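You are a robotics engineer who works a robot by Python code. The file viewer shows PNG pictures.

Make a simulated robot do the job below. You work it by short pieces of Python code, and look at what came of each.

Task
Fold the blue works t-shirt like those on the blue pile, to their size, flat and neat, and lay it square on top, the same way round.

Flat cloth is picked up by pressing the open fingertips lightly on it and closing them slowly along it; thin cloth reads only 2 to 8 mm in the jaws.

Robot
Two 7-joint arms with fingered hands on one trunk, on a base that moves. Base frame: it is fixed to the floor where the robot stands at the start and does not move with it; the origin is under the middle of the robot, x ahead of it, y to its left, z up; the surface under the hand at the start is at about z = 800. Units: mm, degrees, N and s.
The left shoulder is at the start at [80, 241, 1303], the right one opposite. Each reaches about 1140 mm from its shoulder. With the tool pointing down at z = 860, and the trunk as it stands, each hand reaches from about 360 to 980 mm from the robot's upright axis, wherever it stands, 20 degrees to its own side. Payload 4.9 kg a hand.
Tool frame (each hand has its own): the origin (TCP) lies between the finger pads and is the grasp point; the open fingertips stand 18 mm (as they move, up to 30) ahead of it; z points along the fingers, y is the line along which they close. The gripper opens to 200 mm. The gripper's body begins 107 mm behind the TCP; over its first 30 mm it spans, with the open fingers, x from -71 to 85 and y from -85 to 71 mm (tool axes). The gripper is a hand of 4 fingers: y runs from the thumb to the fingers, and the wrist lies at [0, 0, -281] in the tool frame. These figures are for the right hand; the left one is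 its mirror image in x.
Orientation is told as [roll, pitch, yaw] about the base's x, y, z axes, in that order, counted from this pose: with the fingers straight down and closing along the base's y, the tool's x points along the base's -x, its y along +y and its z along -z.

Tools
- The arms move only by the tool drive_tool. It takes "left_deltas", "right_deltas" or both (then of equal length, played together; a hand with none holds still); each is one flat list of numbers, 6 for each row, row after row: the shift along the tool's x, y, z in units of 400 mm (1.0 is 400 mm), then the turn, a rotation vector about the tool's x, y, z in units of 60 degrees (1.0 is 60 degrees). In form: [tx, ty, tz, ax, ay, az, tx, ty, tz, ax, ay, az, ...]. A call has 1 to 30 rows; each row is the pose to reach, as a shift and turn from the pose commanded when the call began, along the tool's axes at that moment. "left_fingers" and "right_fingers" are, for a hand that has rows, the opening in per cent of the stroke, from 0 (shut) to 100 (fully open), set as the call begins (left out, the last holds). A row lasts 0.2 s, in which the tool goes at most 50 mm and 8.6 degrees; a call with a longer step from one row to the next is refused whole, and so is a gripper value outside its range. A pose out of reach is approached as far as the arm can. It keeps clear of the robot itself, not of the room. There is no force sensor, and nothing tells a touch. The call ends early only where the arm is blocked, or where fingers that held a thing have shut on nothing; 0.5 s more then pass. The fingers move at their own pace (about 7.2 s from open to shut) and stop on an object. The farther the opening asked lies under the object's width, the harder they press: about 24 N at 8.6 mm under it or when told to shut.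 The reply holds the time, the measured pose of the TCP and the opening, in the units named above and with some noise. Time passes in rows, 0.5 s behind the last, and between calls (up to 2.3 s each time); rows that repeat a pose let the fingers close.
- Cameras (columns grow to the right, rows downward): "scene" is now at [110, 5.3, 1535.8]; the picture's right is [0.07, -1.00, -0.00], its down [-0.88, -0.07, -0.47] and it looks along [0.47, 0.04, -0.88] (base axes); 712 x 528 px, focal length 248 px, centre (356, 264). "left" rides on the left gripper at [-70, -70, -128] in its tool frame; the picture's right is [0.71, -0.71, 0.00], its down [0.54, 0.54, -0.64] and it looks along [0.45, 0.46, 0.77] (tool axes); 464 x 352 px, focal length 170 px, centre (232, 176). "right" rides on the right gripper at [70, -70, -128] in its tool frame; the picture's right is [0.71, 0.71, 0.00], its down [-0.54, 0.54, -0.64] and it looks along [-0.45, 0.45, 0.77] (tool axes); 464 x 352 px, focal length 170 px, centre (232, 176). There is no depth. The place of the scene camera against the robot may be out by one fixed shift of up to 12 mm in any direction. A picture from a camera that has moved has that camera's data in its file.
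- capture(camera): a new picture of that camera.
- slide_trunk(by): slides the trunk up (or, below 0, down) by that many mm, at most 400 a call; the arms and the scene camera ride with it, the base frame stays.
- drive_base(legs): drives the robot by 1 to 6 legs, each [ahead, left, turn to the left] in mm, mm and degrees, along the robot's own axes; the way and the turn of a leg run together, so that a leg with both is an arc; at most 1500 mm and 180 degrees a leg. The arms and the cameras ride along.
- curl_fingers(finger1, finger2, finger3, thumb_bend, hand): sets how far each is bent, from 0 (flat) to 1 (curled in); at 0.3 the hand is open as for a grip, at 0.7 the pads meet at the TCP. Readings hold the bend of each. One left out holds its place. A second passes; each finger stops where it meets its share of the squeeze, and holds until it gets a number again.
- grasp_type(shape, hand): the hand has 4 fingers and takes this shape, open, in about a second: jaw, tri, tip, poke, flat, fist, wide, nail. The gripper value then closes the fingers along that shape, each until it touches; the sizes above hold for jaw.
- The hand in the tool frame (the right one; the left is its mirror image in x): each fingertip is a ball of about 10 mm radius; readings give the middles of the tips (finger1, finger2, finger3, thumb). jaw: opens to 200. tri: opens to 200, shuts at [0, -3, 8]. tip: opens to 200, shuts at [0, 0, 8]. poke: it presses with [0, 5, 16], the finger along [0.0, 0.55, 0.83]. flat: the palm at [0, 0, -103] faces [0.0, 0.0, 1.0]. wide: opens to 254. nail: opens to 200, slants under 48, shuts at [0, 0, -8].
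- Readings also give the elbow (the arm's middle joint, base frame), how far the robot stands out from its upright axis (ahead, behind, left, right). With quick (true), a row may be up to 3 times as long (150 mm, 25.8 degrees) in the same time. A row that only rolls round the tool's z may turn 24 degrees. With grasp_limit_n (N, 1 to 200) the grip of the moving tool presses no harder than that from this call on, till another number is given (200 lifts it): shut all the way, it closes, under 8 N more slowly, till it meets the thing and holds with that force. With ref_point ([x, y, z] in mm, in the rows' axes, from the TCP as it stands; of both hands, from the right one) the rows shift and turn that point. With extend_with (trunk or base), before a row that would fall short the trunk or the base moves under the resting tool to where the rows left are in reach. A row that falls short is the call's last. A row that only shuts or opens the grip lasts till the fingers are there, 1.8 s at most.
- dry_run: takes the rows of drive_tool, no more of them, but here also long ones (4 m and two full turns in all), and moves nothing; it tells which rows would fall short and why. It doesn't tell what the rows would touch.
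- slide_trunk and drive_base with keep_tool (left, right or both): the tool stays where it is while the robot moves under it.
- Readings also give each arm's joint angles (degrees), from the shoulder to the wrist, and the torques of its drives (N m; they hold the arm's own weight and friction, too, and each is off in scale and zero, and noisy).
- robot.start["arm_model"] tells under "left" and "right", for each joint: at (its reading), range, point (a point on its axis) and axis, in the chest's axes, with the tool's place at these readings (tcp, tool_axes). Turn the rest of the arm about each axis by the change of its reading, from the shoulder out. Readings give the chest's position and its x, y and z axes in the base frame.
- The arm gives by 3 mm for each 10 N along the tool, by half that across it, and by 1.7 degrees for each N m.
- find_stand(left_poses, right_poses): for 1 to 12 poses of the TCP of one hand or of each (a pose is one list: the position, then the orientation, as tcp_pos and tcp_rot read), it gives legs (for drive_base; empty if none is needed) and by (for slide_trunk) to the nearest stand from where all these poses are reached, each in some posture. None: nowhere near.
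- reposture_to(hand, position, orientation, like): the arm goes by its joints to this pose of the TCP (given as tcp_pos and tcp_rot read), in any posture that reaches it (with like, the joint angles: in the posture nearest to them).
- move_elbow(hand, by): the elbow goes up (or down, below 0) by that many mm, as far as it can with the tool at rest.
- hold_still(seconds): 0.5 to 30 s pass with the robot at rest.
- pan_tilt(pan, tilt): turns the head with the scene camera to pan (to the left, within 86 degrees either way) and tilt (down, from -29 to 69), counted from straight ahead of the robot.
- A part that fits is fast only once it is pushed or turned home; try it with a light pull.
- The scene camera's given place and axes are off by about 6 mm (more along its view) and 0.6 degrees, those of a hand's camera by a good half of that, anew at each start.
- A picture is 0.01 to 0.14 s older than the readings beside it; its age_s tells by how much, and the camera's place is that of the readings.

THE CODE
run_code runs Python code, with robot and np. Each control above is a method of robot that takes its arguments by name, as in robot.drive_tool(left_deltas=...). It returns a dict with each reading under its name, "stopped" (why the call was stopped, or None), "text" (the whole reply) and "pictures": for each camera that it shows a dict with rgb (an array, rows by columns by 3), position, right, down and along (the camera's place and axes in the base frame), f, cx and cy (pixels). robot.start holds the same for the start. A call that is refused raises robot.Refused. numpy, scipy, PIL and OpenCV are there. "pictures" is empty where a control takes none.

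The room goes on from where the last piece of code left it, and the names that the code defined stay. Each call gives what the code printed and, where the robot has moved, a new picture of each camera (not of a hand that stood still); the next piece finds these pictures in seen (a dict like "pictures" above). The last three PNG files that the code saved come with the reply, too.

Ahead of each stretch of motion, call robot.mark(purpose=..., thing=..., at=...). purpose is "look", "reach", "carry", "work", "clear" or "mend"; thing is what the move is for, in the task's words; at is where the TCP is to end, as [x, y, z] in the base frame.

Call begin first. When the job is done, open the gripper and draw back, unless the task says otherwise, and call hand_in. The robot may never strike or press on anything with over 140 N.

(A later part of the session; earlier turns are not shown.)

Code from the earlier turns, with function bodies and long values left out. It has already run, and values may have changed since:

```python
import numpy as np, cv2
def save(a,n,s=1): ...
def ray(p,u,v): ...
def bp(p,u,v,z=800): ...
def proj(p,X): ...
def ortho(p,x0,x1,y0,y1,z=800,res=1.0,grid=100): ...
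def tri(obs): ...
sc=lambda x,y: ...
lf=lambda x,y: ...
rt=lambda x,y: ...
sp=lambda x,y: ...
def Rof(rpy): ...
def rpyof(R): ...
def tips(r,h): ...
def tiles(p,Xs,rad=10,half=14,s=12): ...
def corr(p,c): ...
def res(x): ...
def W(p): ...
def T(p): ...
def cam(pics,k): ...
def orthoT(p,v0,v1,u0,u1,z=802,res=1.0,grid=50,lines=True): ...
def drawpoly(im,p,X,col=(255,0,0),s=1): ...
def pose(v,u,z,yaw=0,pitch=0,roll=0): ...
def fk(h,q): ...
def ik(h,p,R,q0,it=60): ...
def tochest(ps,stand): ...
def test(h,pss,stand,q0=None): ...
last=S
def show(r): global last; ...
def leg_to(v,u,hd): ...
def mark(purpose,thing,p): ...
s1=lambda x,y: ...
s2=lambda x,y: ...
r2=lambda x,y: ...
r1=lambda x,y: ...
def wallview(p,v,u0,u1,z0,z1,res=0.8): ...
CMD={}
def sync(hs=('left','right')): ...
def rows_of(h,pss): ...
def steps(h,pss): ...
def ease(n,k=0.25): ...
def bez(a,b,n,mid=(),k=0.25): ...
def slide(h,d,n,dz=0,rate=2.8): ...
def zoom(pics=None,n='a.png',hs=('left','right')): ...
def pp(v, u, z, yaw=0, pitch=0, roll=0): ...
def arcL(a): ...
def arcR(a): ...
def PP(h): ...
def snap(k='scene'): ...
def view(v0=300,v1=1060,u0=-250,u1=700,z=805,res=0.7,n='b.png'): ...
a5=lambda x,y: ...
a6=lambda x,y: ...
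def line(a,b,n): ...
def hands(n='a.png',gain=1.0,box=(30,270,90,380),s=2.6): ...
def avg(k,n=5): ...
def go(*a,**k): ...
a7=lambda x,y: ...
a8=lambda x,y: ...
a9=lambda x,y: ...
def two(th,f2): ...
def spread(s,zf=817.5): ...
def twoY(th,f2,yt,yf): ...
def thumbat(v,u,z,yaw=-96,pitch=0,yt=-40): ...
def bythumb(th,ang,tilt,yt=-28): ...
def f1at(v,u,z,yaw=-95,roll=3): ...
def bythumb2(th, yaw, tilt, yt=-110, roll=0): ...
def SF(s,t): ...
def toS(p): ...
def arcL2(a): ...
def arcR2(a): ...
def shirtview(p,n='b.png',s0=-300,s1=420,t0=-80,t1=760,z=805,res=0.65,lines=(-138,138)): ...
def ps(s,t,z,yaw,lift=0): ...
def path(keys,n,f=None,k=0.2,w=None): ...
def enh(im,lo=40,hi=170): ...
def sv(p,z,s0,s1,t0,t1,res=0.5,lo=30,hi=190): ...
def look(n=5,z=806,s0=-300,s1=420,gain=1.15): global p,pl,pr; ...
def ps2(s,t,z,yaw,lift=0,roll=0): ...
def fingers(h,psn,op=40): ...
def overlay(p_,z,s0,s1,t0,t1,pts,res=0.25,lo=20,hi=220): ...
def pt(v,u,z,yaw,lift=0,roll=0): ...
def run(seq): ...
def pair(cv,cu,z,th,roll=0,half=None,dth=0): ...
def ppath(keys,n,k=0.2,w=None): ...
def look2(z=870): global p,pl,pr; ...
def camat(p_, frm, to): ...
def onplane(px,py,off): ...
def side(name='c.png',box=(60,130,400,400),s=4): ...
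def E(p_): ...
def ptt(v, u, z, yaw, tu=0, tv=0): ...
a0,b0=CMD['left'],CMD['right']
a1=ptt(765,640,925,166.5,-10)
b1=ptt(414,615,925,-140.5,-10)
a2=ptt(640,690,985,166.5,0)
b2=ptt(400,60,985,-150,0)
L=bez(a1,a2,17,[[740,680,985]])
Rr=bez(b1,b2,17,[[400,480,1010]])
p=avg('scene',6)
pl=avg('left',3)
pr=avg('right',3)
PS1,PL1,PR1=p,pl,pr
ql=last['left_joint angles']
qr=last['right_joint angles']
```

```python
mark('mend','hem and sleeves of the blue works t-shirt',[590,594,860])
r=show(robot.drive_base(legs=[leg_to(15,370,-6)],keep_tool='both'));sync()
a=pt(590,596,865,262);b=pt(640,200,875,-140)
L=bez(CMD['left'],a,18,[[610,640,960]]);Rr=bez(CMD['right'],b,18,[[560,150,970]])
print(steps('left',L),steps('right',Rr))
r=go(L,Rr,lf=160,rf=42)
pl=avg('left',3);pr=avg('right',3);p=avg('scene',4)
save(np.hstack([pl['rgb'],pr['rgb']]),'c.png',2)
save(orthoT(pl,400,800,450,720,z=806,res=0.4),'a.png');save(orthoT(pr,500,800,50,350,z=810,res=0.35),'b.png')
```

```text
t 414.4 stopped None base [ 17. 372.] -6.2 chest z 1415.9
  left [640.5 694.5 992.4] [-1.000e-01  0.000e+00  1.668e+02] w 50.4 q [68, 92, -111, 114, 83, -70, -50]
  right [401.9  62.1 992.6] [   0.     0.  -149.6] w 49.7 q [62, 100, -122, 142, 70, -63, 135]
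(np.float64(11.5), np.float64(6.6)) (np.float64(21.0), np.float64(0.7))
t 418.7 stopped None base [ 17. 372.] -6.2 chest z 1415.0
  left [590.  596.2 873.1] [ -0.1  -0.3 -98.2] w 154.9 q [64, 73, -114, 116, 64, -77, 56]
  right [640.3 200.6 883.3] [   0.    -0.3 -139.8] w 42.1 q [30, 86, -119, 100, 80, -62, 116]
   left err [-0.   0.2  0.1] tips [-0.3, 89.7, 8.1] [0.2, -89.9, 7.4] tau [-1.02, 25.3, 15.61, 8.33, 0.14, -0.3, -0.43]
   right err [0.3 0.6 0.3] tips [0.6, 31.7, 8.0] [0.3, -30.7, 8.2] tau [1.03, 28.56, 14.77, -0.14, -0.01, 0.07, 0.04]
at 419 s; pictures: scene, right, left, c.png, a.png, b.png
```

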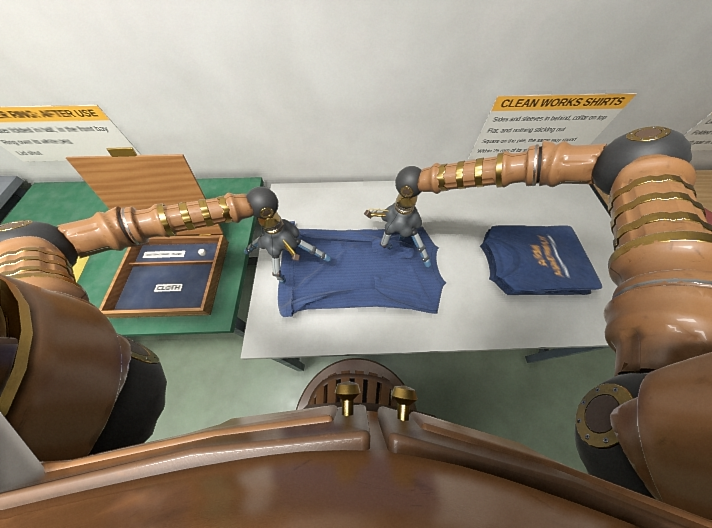

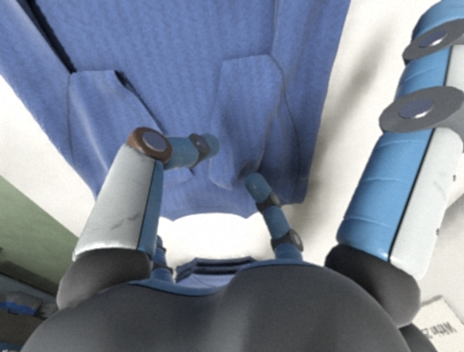

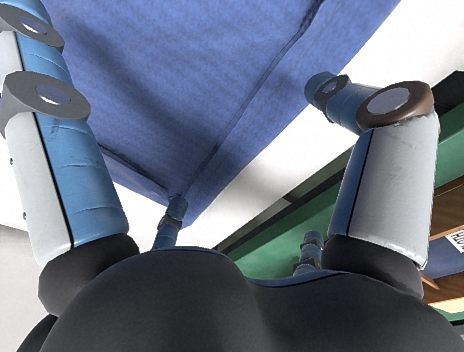

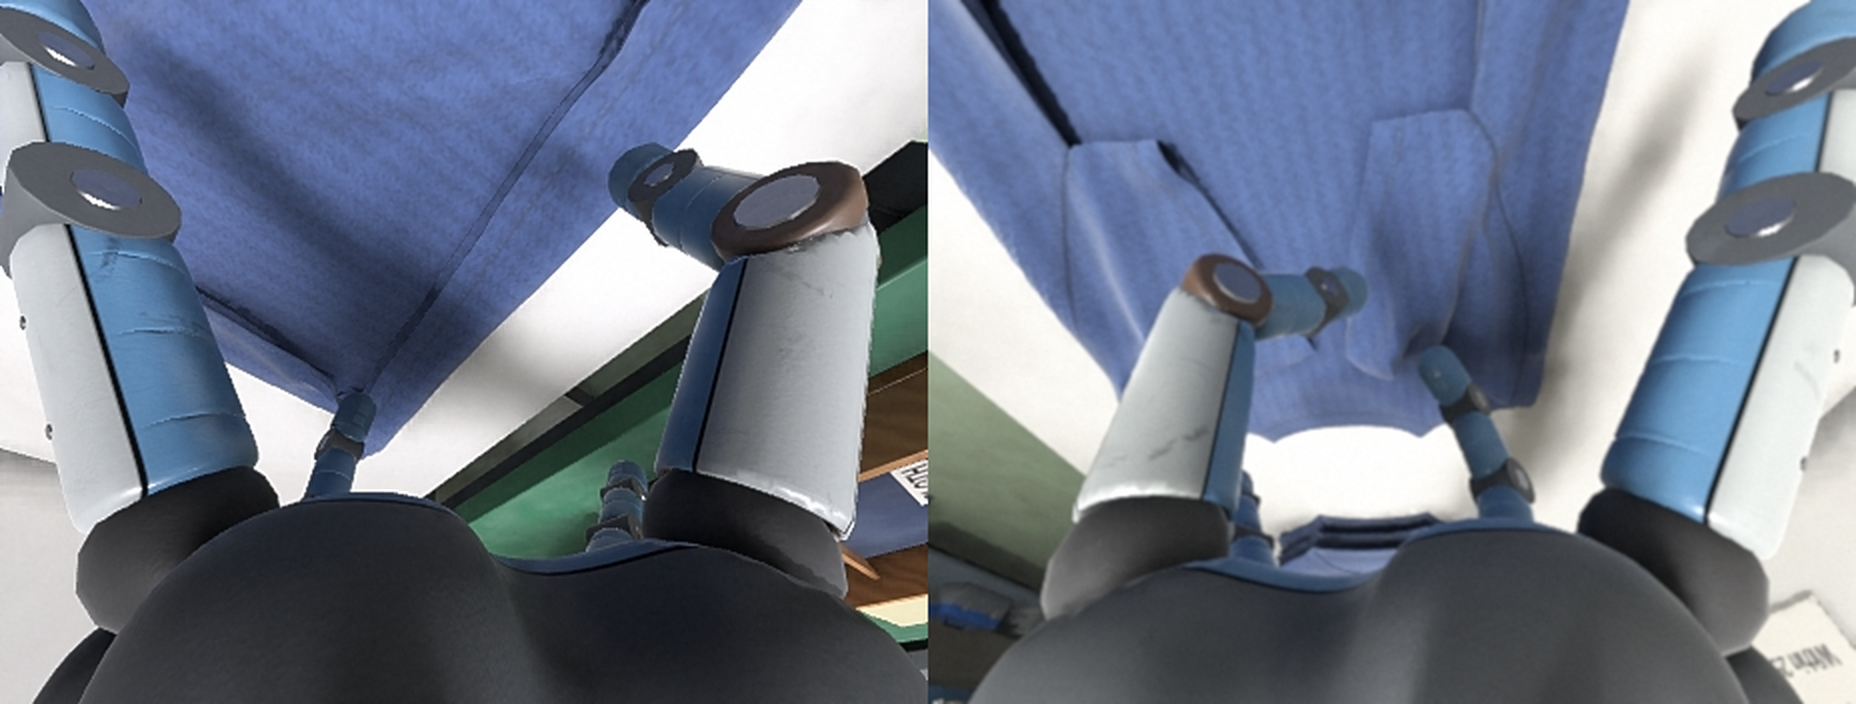

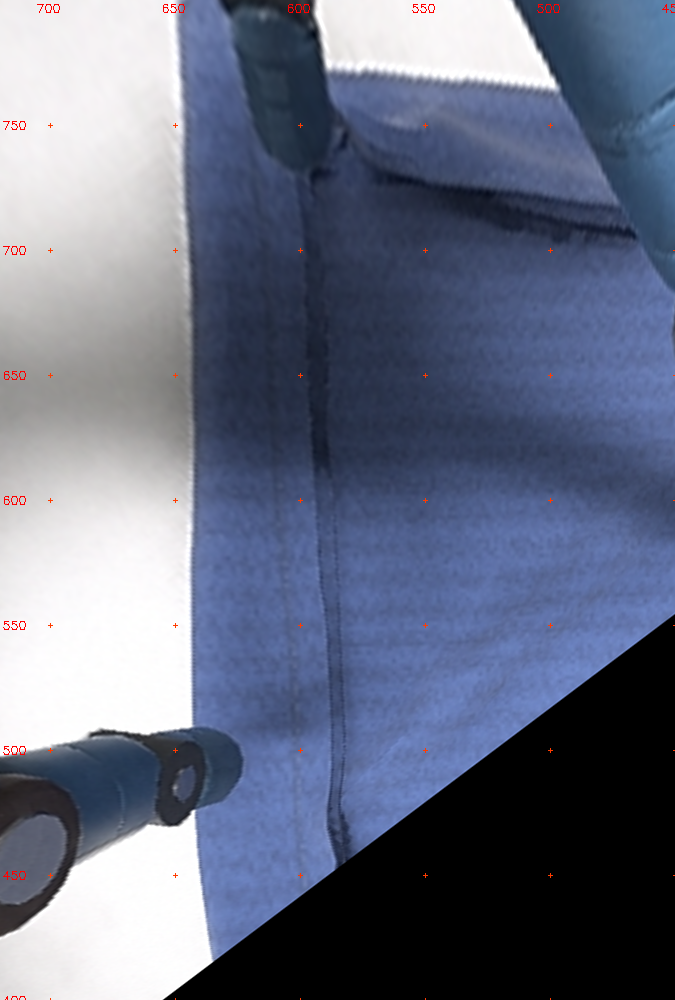

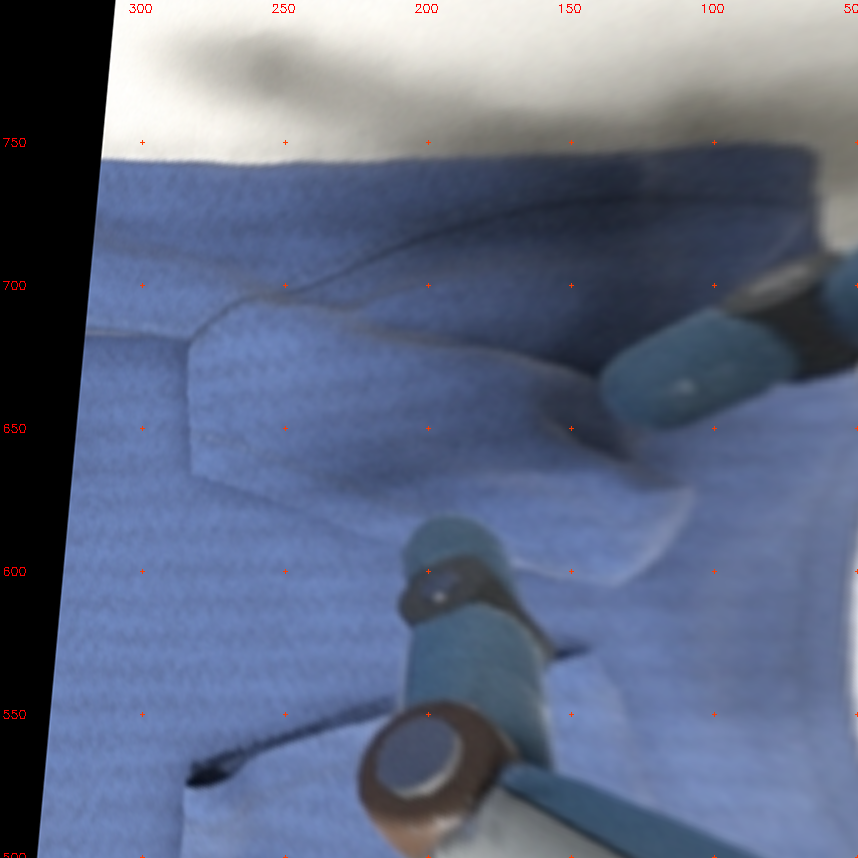

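```python
a1=pt(590,597,816,272.5);b1=pt(641,205,815.5,-170)
mark('mend','hem and far sleeve of the blue works t-shirt',[590,712,816])
r=go(bez(CMD['left'],a1,8,[[590,597,850]]),bez(CMD['right'],b1,8,[[641,205,850]]))
a2=pt(590,710,815.5,270)
r=go(bez(a1,a2,13),[b1]*13,rf=0,grasp_limit_n=8)
pl=avg('left',3);pr=avg('right',3);p=avg('scene',4)
save(np.hstack([pl['rgb'],pr['rgb']]),'c.png',2);save(orthoT(E(p),330,830,-50,750,z=806,res=0.6),'b.png')
```

```text
t 421.5 stopped None base [ 17. 372.] -6.2 chest z 1416.0
  left [589.6 596.4 824.1] [  0.2  -0.2 -87.6] w 155.0 q [65, 68, -116, 112, 58, -76, 64]
  right [641.4 205.8 823.5] [ 3.000e-01 -1.000e-01 -1.698e+02] w 42.1 q [29, 79, -120, 94, 75, -62, 145]
   left err [-0.4 -0.6  0.1] tips [-0.3, 89.7, 8.1] [0.2, -89.9, 7.4] tau [-0.94, 24.31, 14.59, 8.76, 0.05, -0.29, -0.38]
   right err [0.4 0.8 0. ] tips [0.5, 30.6, 7.5] [0.3, -30.7, 8.2] tau [0.06, 28.04, 14.86, 0.86, 0.0, 0.2, 0.01]
t 424.1 stopped stopped in row 11 (left hand): the arm was blocked; the commanded pose is now the measured one base [ 17. 372.] -6.2 chest z 1414.9
  left [588.6 646.1 834.6] [  0.3   1.8 -89.2] w 165.6 q [69, 72, -118, 113, 60, -74, 60]
  right [643.2 204.4 825.1] [ 1.000e-01 -1.000e-01 -1.698e+02] w 0.0 q [29, 80, -120, 94, 76, -62, 145]
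   left err [ -1.4 -63.9  11.1] tips [0.6, 88.4, 8.3] [-0.3, -89.0, 7.9] tau [16.67, 46.39, 11.99, -8.1, -6.3, -9.82, -0.63]
   right err [ 2.2 -0.6  1.6] tips [-0.2, 9.6, 10.9] [0.0, -9.4, 10.9] tau [1.37, 27.08, 12.46, 0.38, -0.02, -0.04, -0.02]
clock: 424.1
left_tcp_pos: [789.4, 375.1, 834.6]
left_tcp_rot: [0.3, 1.8, -111.4]
left_grip_width: 165.6
left_shape: tip
left_bend: [0.0, 0.38, 0.28, 0.36]
left_fingertips: [[-147.1, -0.4, -13.3], [0.6, 88.4, 8.3], [112.0, -0.1, 7.2], [-0.3, -89.0, 7.9]]
left_joint angles: [68.6, 71.8, -118.0, 112.7, 59.8, -74.3, 60.5]
left_joint torques: [16.67, 46.39, 11.99, -8.1, -6.3, -9.82, -0.63]
left_elbow: [687.0, 751.0, 1257.0]
right_tcp_pos: [672.7, -54.4, 825.1]
right_tcp_rot: [0.1, -0.1, 167.9]
right_grip_width: 0.0
right_shape: tip
right_bend: [0.16, 0.68, 0.17, 0.7]
right_fingertips: [[130.7, -0.
at 425 s; pictures: scene, right, left, c.png, b.png
```

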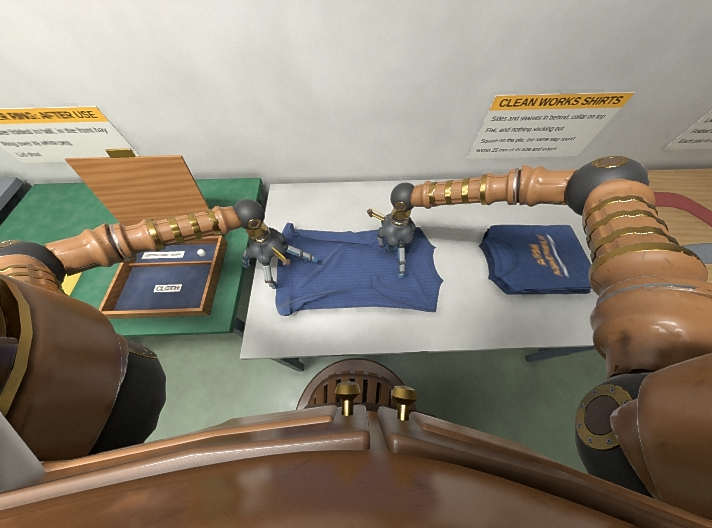

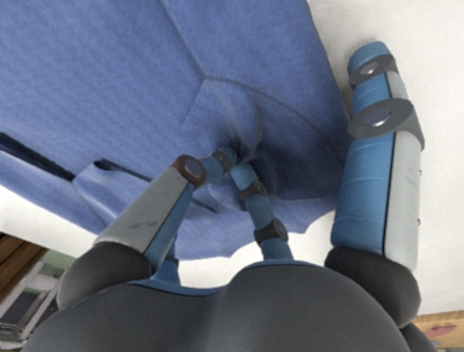

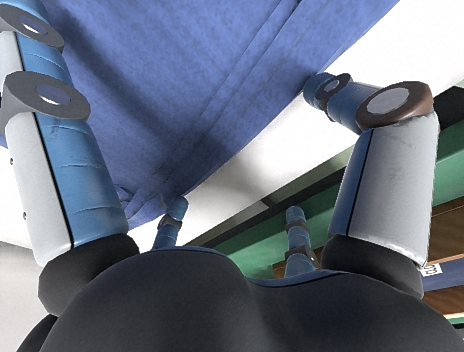

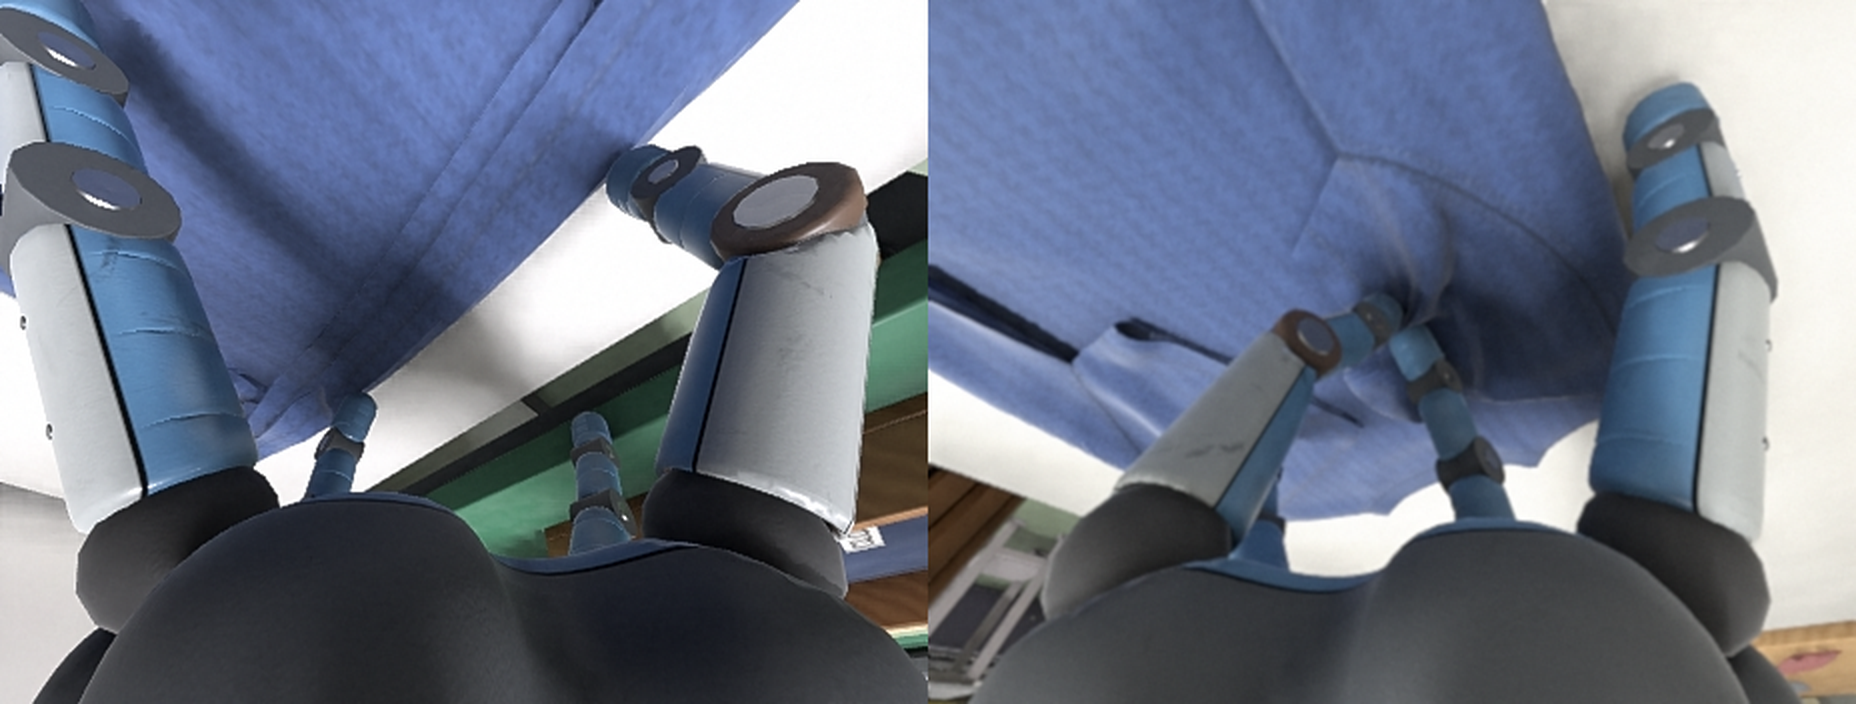

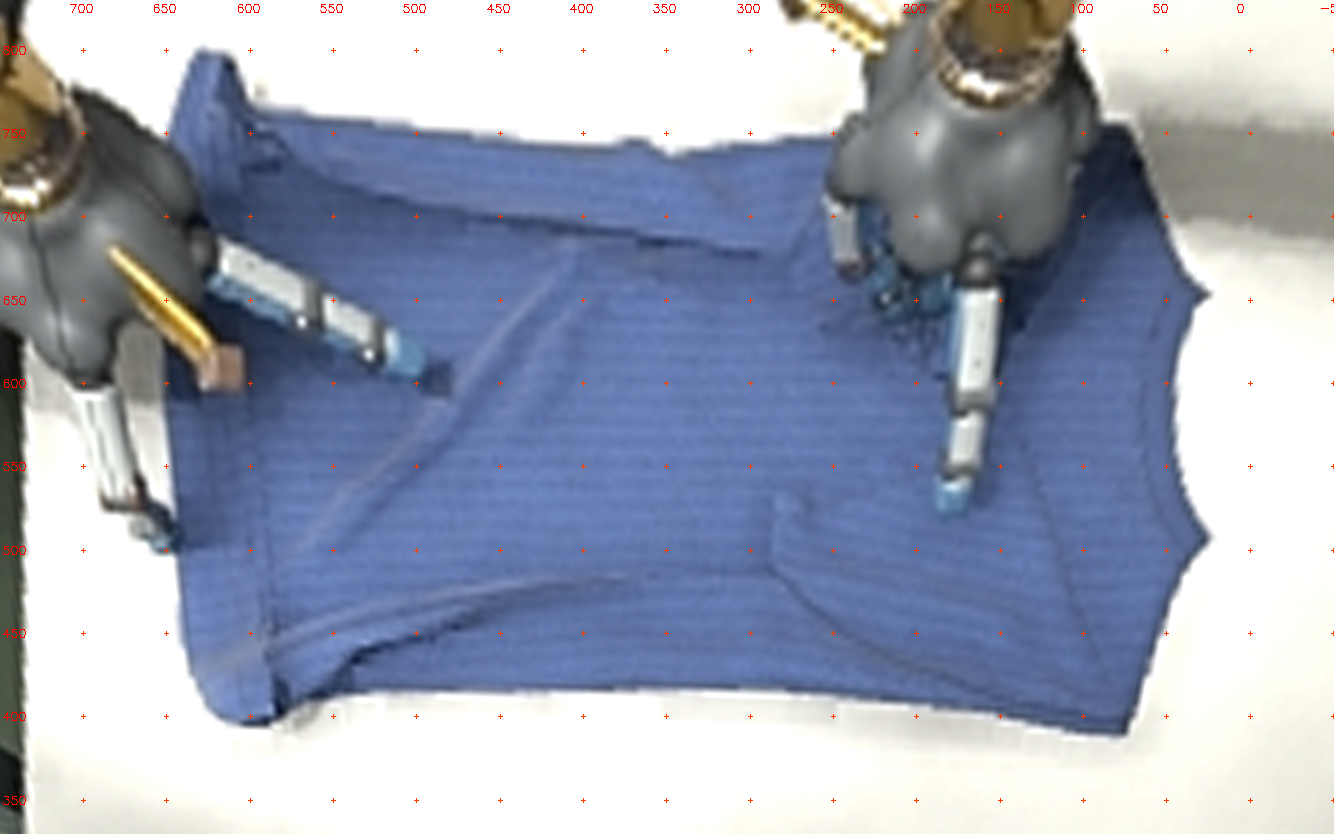

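```python
sync()
print(PP('left'),last['left_bend'])
a3=pt(589,598,832,270);a4=pt(589,590,885,270)
mark('mend','left hand off the green table',[589,590,885])
r=go(line(CMD['left'],a3,3)+bez(a3,a4,5),None)
print(r['left_fingertips'],r['left_bend'])
pl=avg('left',3);p=avg('scene',4)
save(pl['rgb'],'c.png',3);save(p['rgb'][130:380,40:340],'a.png',4.5);save(orthoT(pl,400,800,450,720,z=806,res=0.4),'b.png')
```

```text
[588.62873289 646.32733797 826.60405712] [0.0, 0.38, 0.28, 0.36]
t 426.7 stopped None base [ 22. 370.] -6.2 chest z 1416.1
  left [589.9 606.4 891.4] [  0.    0.8 -90.2] w 157.7 q [66, 73, -112, 117, 64, -80, 64]
  right [641.5 205.1 825.4] [   0.2    0.  -169.9] w 0.0 q [29, 79, -120, 94, 75, -62, 145]
   left err [ 0.9 16.4 -1.6] tips [0.6, 88.4, 8.3] [-0.3, -89.0, 7.9] tau [-0.75, 25.61, 15.9, 8.05, 0.02, -0.47, -0.3]
   right err [-1.7  0.7  0.3] tips [-0.2, 9.6, 10.9] [0.0, -9.4, 10.9] tau [1.31, 28.44, 13.92, 0.83, 0.07, -0.07, 0.03]
[[-147.1, -0.4, -13.3], [0.6, 88.4, 8.3], [146.0, -0.1, -12.3], [-0.3, -89.0, 7.9]] [0.0, 0.38, 0.0, 0.38]
at 427 s; pictures: scene, left, c.png, a.png, b.png
```

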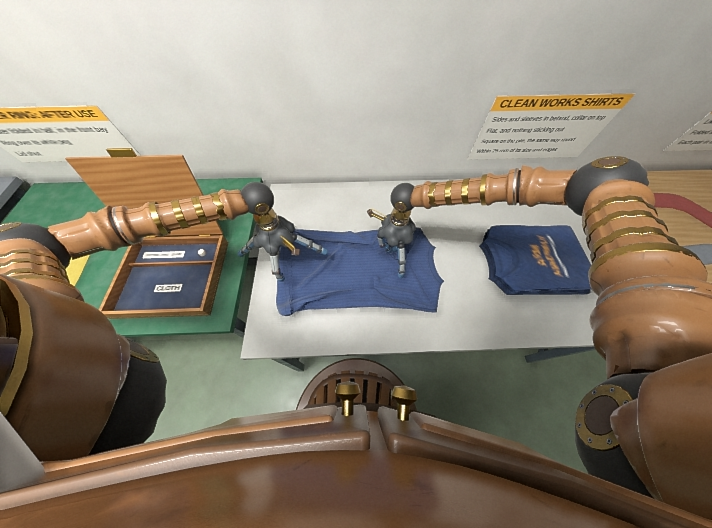

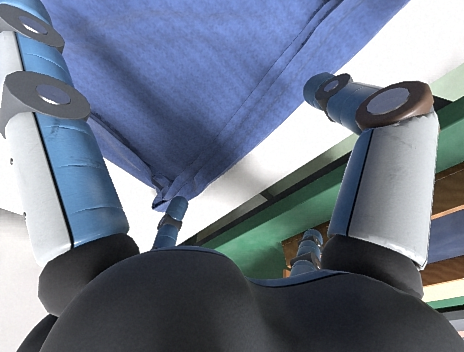

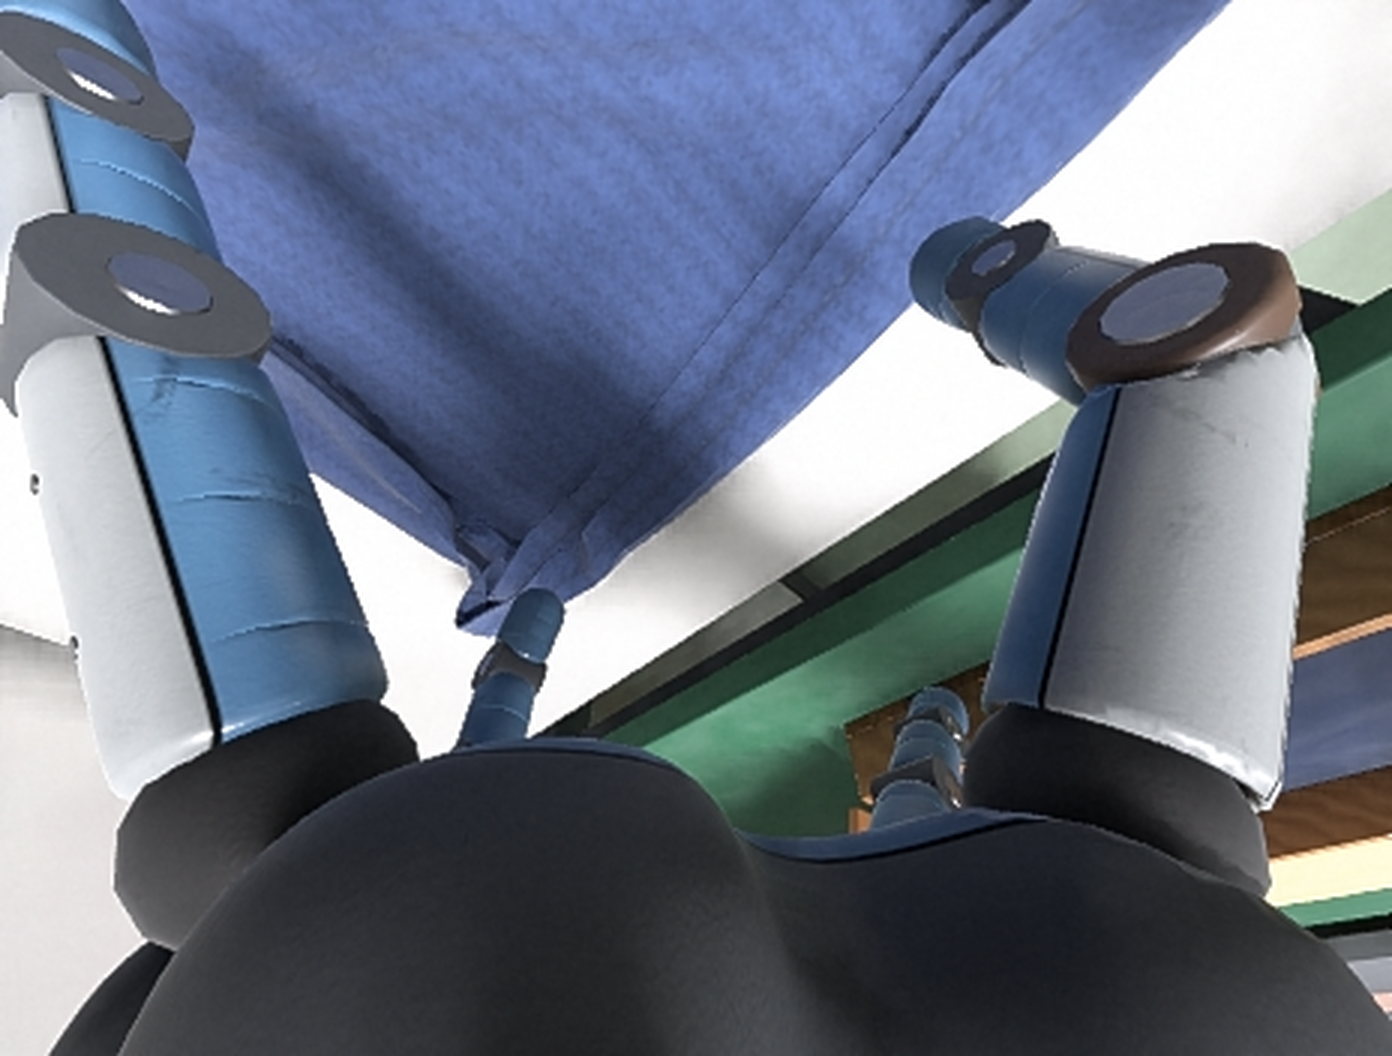

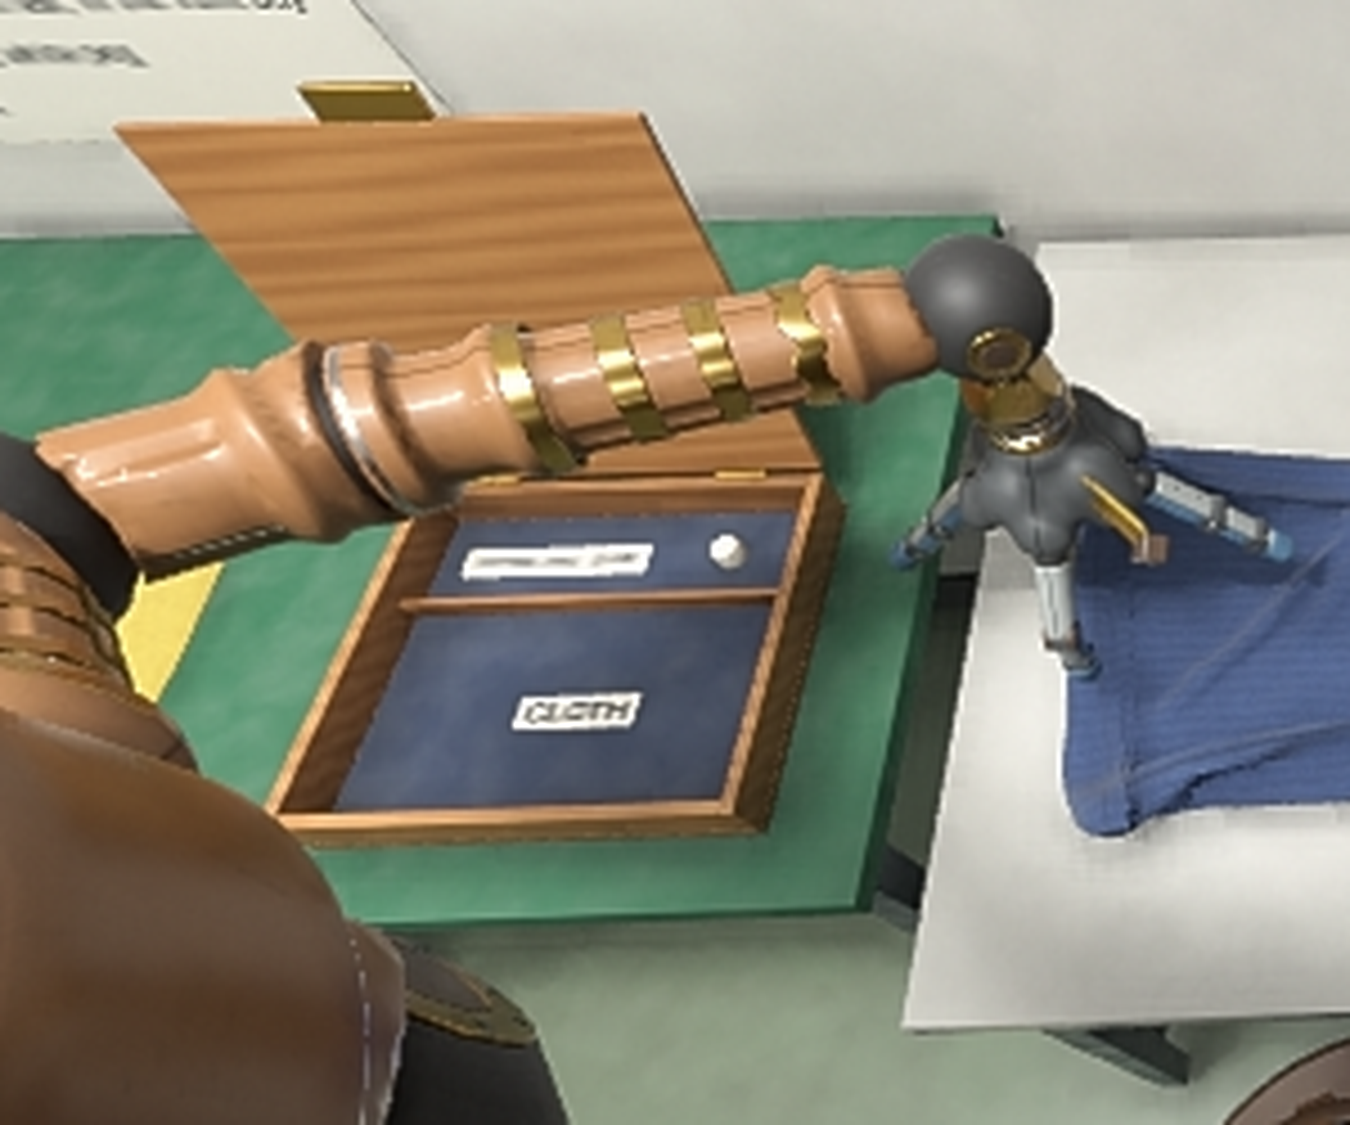

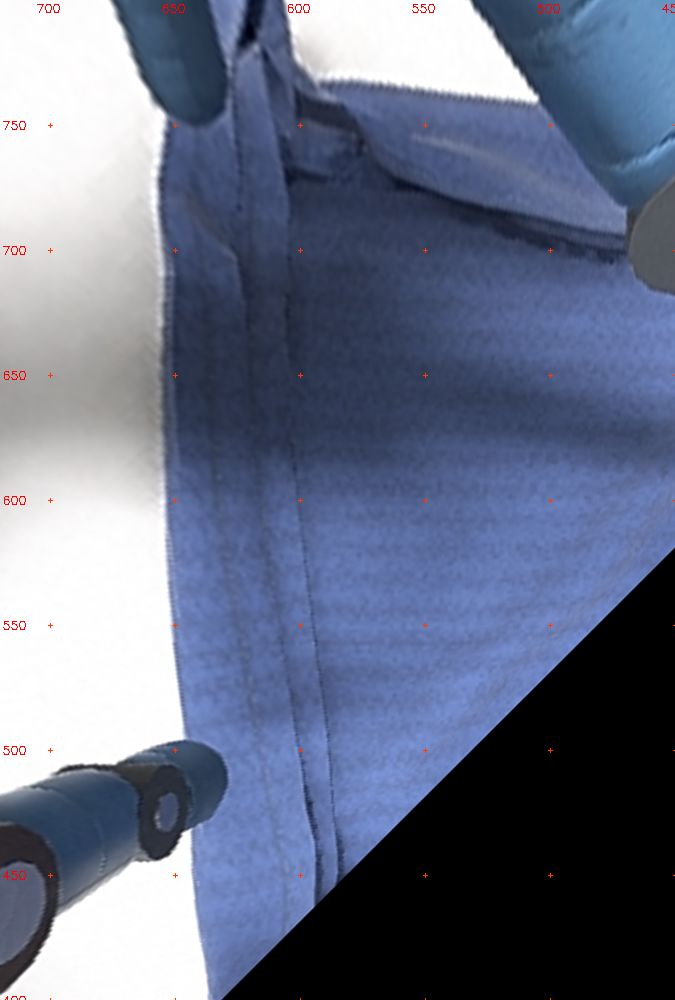

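```python
sync()
print(tri([(p,262.2,178.4),(PS1,143,224)]),tri([(p,262.2,178.4),(PS1,143,224)])[0] is None)
X,_=tri([(p,262.2,178.4),(PS1,143,224)]);print(T(X))
for z in (830,840,850,860): print(z,T(bp(p,262.2,178.4,z)).round(),T(bp(p,231,331,z)).round(),T(bp(PS1,143,224,z)).round())
mark('mend','hem lip of the blue works t-shirt',[590,603,815])
r=show(robot.curl_fingers(finger3=1.0,hand='left'));print(r['left_fingertips'],r['left_bend'])
a1=pt(590,603,830,275.8);b2=pt(728,200,850,-165)
r=go(bez(CMD['left'],a1,9),bez(CMD['right'],b2,9,[[650,205,880],[700,200,880]]))
pl=avg('left',3);pr=avg('right',3);p=avg('scene',4)
save(np.hstack([pl['rgb'],pr['rgb']]),'c.png',2);save(p['rgb'][170:340,200:460],'a.png',5.5)
```

```text
(array([1228.49154929,  311.98084264,  860.75955649]), [array([ 0.3, -1.3]), array([0.3, 1.5])]) False
[1018.887573    753.91753291  860.75955649]
830 [1045.  769.  830.] [343. 771. 830.] [1063.  773.  830.]
840 [1034.  764.  840.] [340. 766. 840.] [1051.  767.  840.]
850 [1023.  759.  850.] [338. 761. 850.] [1040.  761.  850.]
860 [1012.  754.  860.] [335. 756. 860.] [1028.  755.  860.]
t 428.0 stopped None base [ 22. 370.] -6.2 chest z 1416.1
  left [590.1 606.7 891.6] [  0.    0.8 -90.3] w 157.3 q [66, 73, -112, 117, 64, -80, 64]
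  right [641.5 205.1 825.4] [   0.2    0.  -169.9] w 0.0 q [29, 79, -120, 94, 75, -62, 145]
[[-147.1, -0.4, -13.3], [0.6, 88.4, 8.3], [125.9, -1.0, 1.9], [-0.3, -89.0, 7.9]] [0.0, 0.38, 0.18, 0.38]
t 430.3 stopped None base [ 22. 370.] -6.2 chest z 1417.0
  left [590.5 603.4 838.5] [  0.    0.  -84.4] w 157.3 q [66, 69, -116, 113, 60, -76, 68]
  right [728.4 199.2 857.2] [ 0.00e+00  1.00e-01 -1.65e+02] w 0.0 q [25, 80, -115, 81, 84, -64, 128]
   left err [0.5 0.4 0.5] tips [0.6, 88.4, 8.3] [-0.3, -89.0, 7.9] tau [-0.81, 24.68, 15.79, 9.81, 0.02, -0.25, -0.31]
   right err [ 0.4 -0.8 -0.8] tips [-0.2, 9.6, 10.9] [0.0, -9.4, 10.9] tau [0.5, 32.4, 14.71, -0.23, -0.12, 0.19, -0.02]
at 430 s; pictures: scene, right, left, c.png, a.png
```

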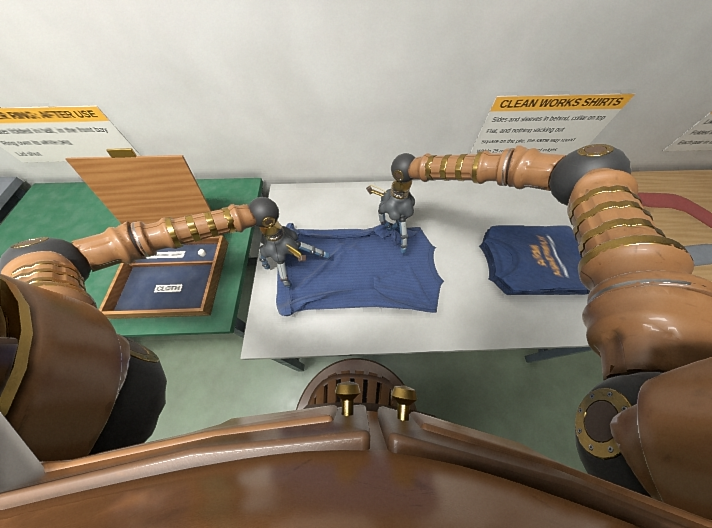

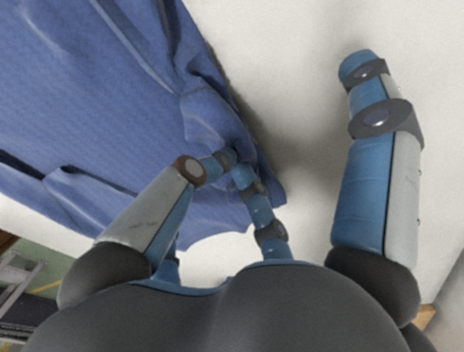

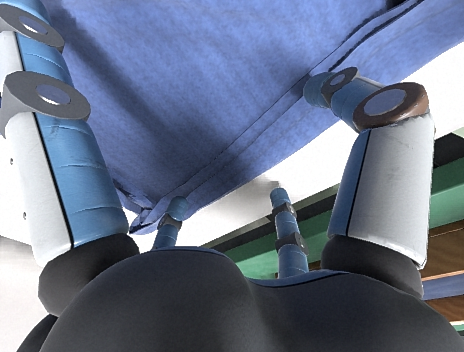

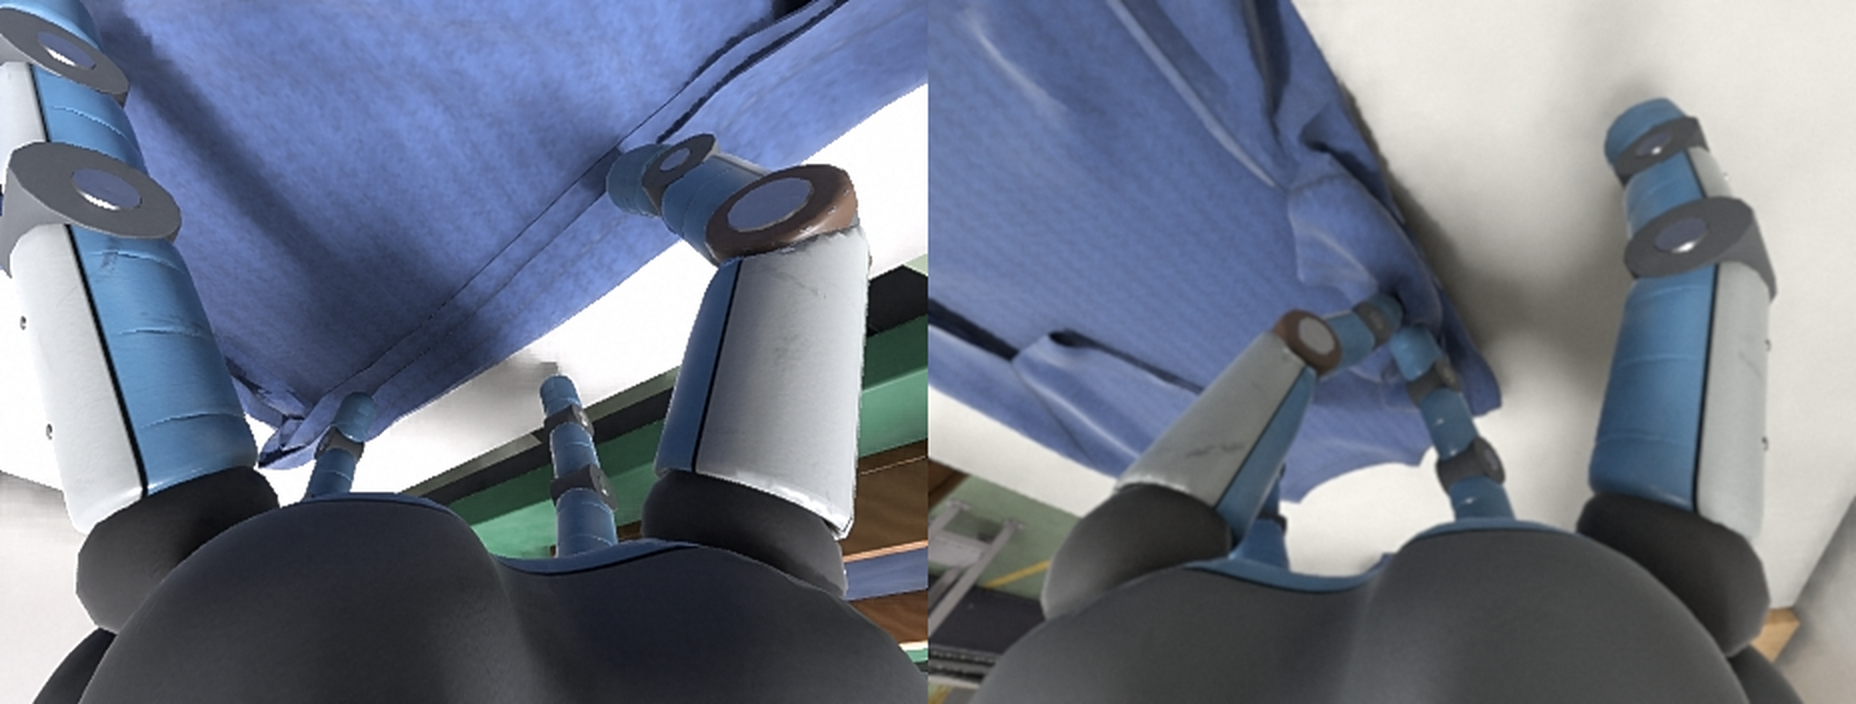

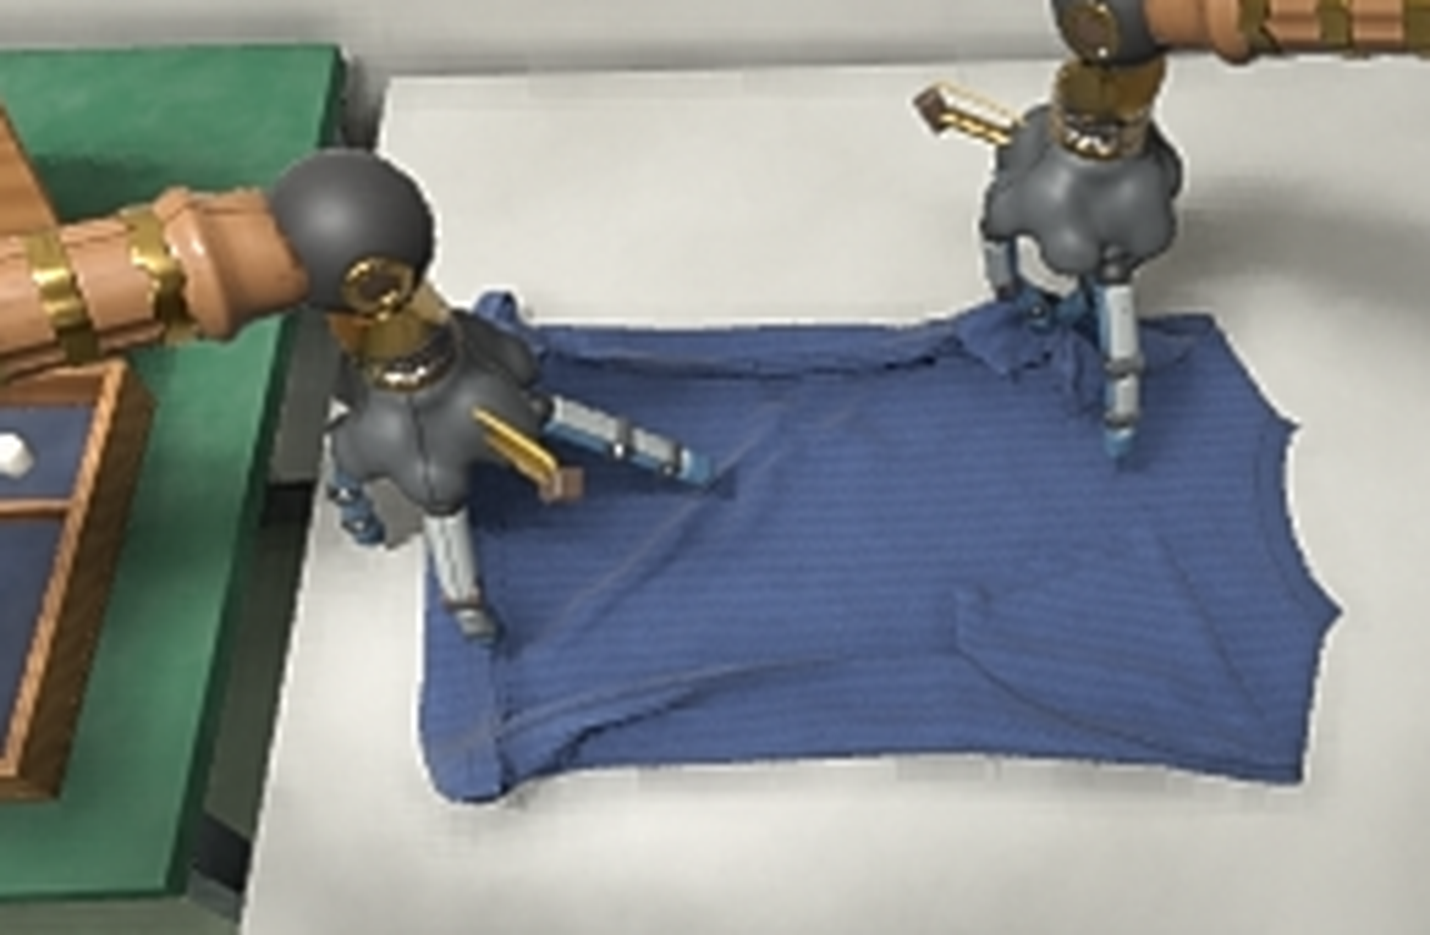

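```python
print(last['left_fingertips'],last['left_bend'])
```

```text
[[-147.1, -0.4, -13.3], [0.6, 88.4, 8.3], [83.6, 0.1, 17.5], [-0.3, -89.0, 7.9]] [0.0, 0.38, 0.39, 0.35]
at 430 s; pictures: none, as the robot has not moved
```

```python
a2=pt(590,603,843,275.8);b3=pt(740,200,836,-165)
r=go(line(CMD['left'],a2,3),bez(CMD['right'],b3,3))
b4=pt(528,203,850,-164)
mark('reach','near sleeve of the blue works t-shirt',[528,203,850])
b35=pt(738,200,885,-165)
r=go(None,[b3]*5+bez(b3,b35,4)+bez(b35,b4,12,[[620,200,910]]),rf=42)
print(last['left_fingertips'],last['left_bend'])
pl=avg('left',3);pr=avg('right',3);p=avg('scene',4)
save(np.hstack([pl['rgb'],pr['rgb']]),'c.png',2);save(p['rgb'][170:340,200:460],'a.png',5.5);save(orthoT(pr,380,800,50,400,z=807,res=0.4),'b.png')
```

```text
t 431.7 stopped None base [ 22. 370.] -6.2 chest z 1417.0
  left [590.4 603.1 851.2] [  0.    0.  -84.4] w 157.3 q [66, 70, -115, 114, 60, -77, 68]
  right [739.6 199.7 843.4] [ 0.00e+00  1.00e-01 -1.65e+02] w 0.0 q [24, 79, -115, 77, 84, -64, 126]
   left err [0.4 0.1 0.2] tips [0.6, 88.4, 8.3] [-0.3, -89.0, 7.9] tau [-1.49, 24.1, 14.98, 9.26, 0.03, -0.1, -0.5]
   right err [-0.4 -0.3 -0.6] tips [-0.2, 9.6, 10.9] [0.0, -9.4, 10.9] tau [0.62, 33.48, 14.64, -0.67, -0.11, 0.21, 0.06]
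t 437.2 stopped None base [ 22. 370.] -6.2 chest z 1416.2
  left [590.5 602.9 851.2] [  0.    0.  -84.4] w 157.4 q [66, 70, -115, 114, 60, -77, 68]
  right [527.9 202.6 857.2] [   0.     0.2 -164. ] w 41.4 q [36, 83, -124, 115, 67, -64, 154]
   left err [ 0.5 -0.1  0.2] tips [0.6, 88.4, 8.3] [-0.3, -89.0, 7.9] tau [-0.68, 24.6, 15.04, 8.71, 0.13, -0.21, -0.45]
   right err [-0.1 -0.4 -0.8] tips [-0.2, 31.6, 9.3] [0.0, -30.4, 7.8] tau [0.04, 25.34, 13.97, 2.31, 0.08, 0.06, -0.03]
[[-147.1, -0.4, -13.3], [0.6, 88.4, 8.3], [-22.8, 0.1, -25.5], [-0.3, -89.0, 7.9]] [0.0, 0.38, 0.87, 0.4]
at 437 s; pictures: scene, right, left, c.png, a.png, b.png
```

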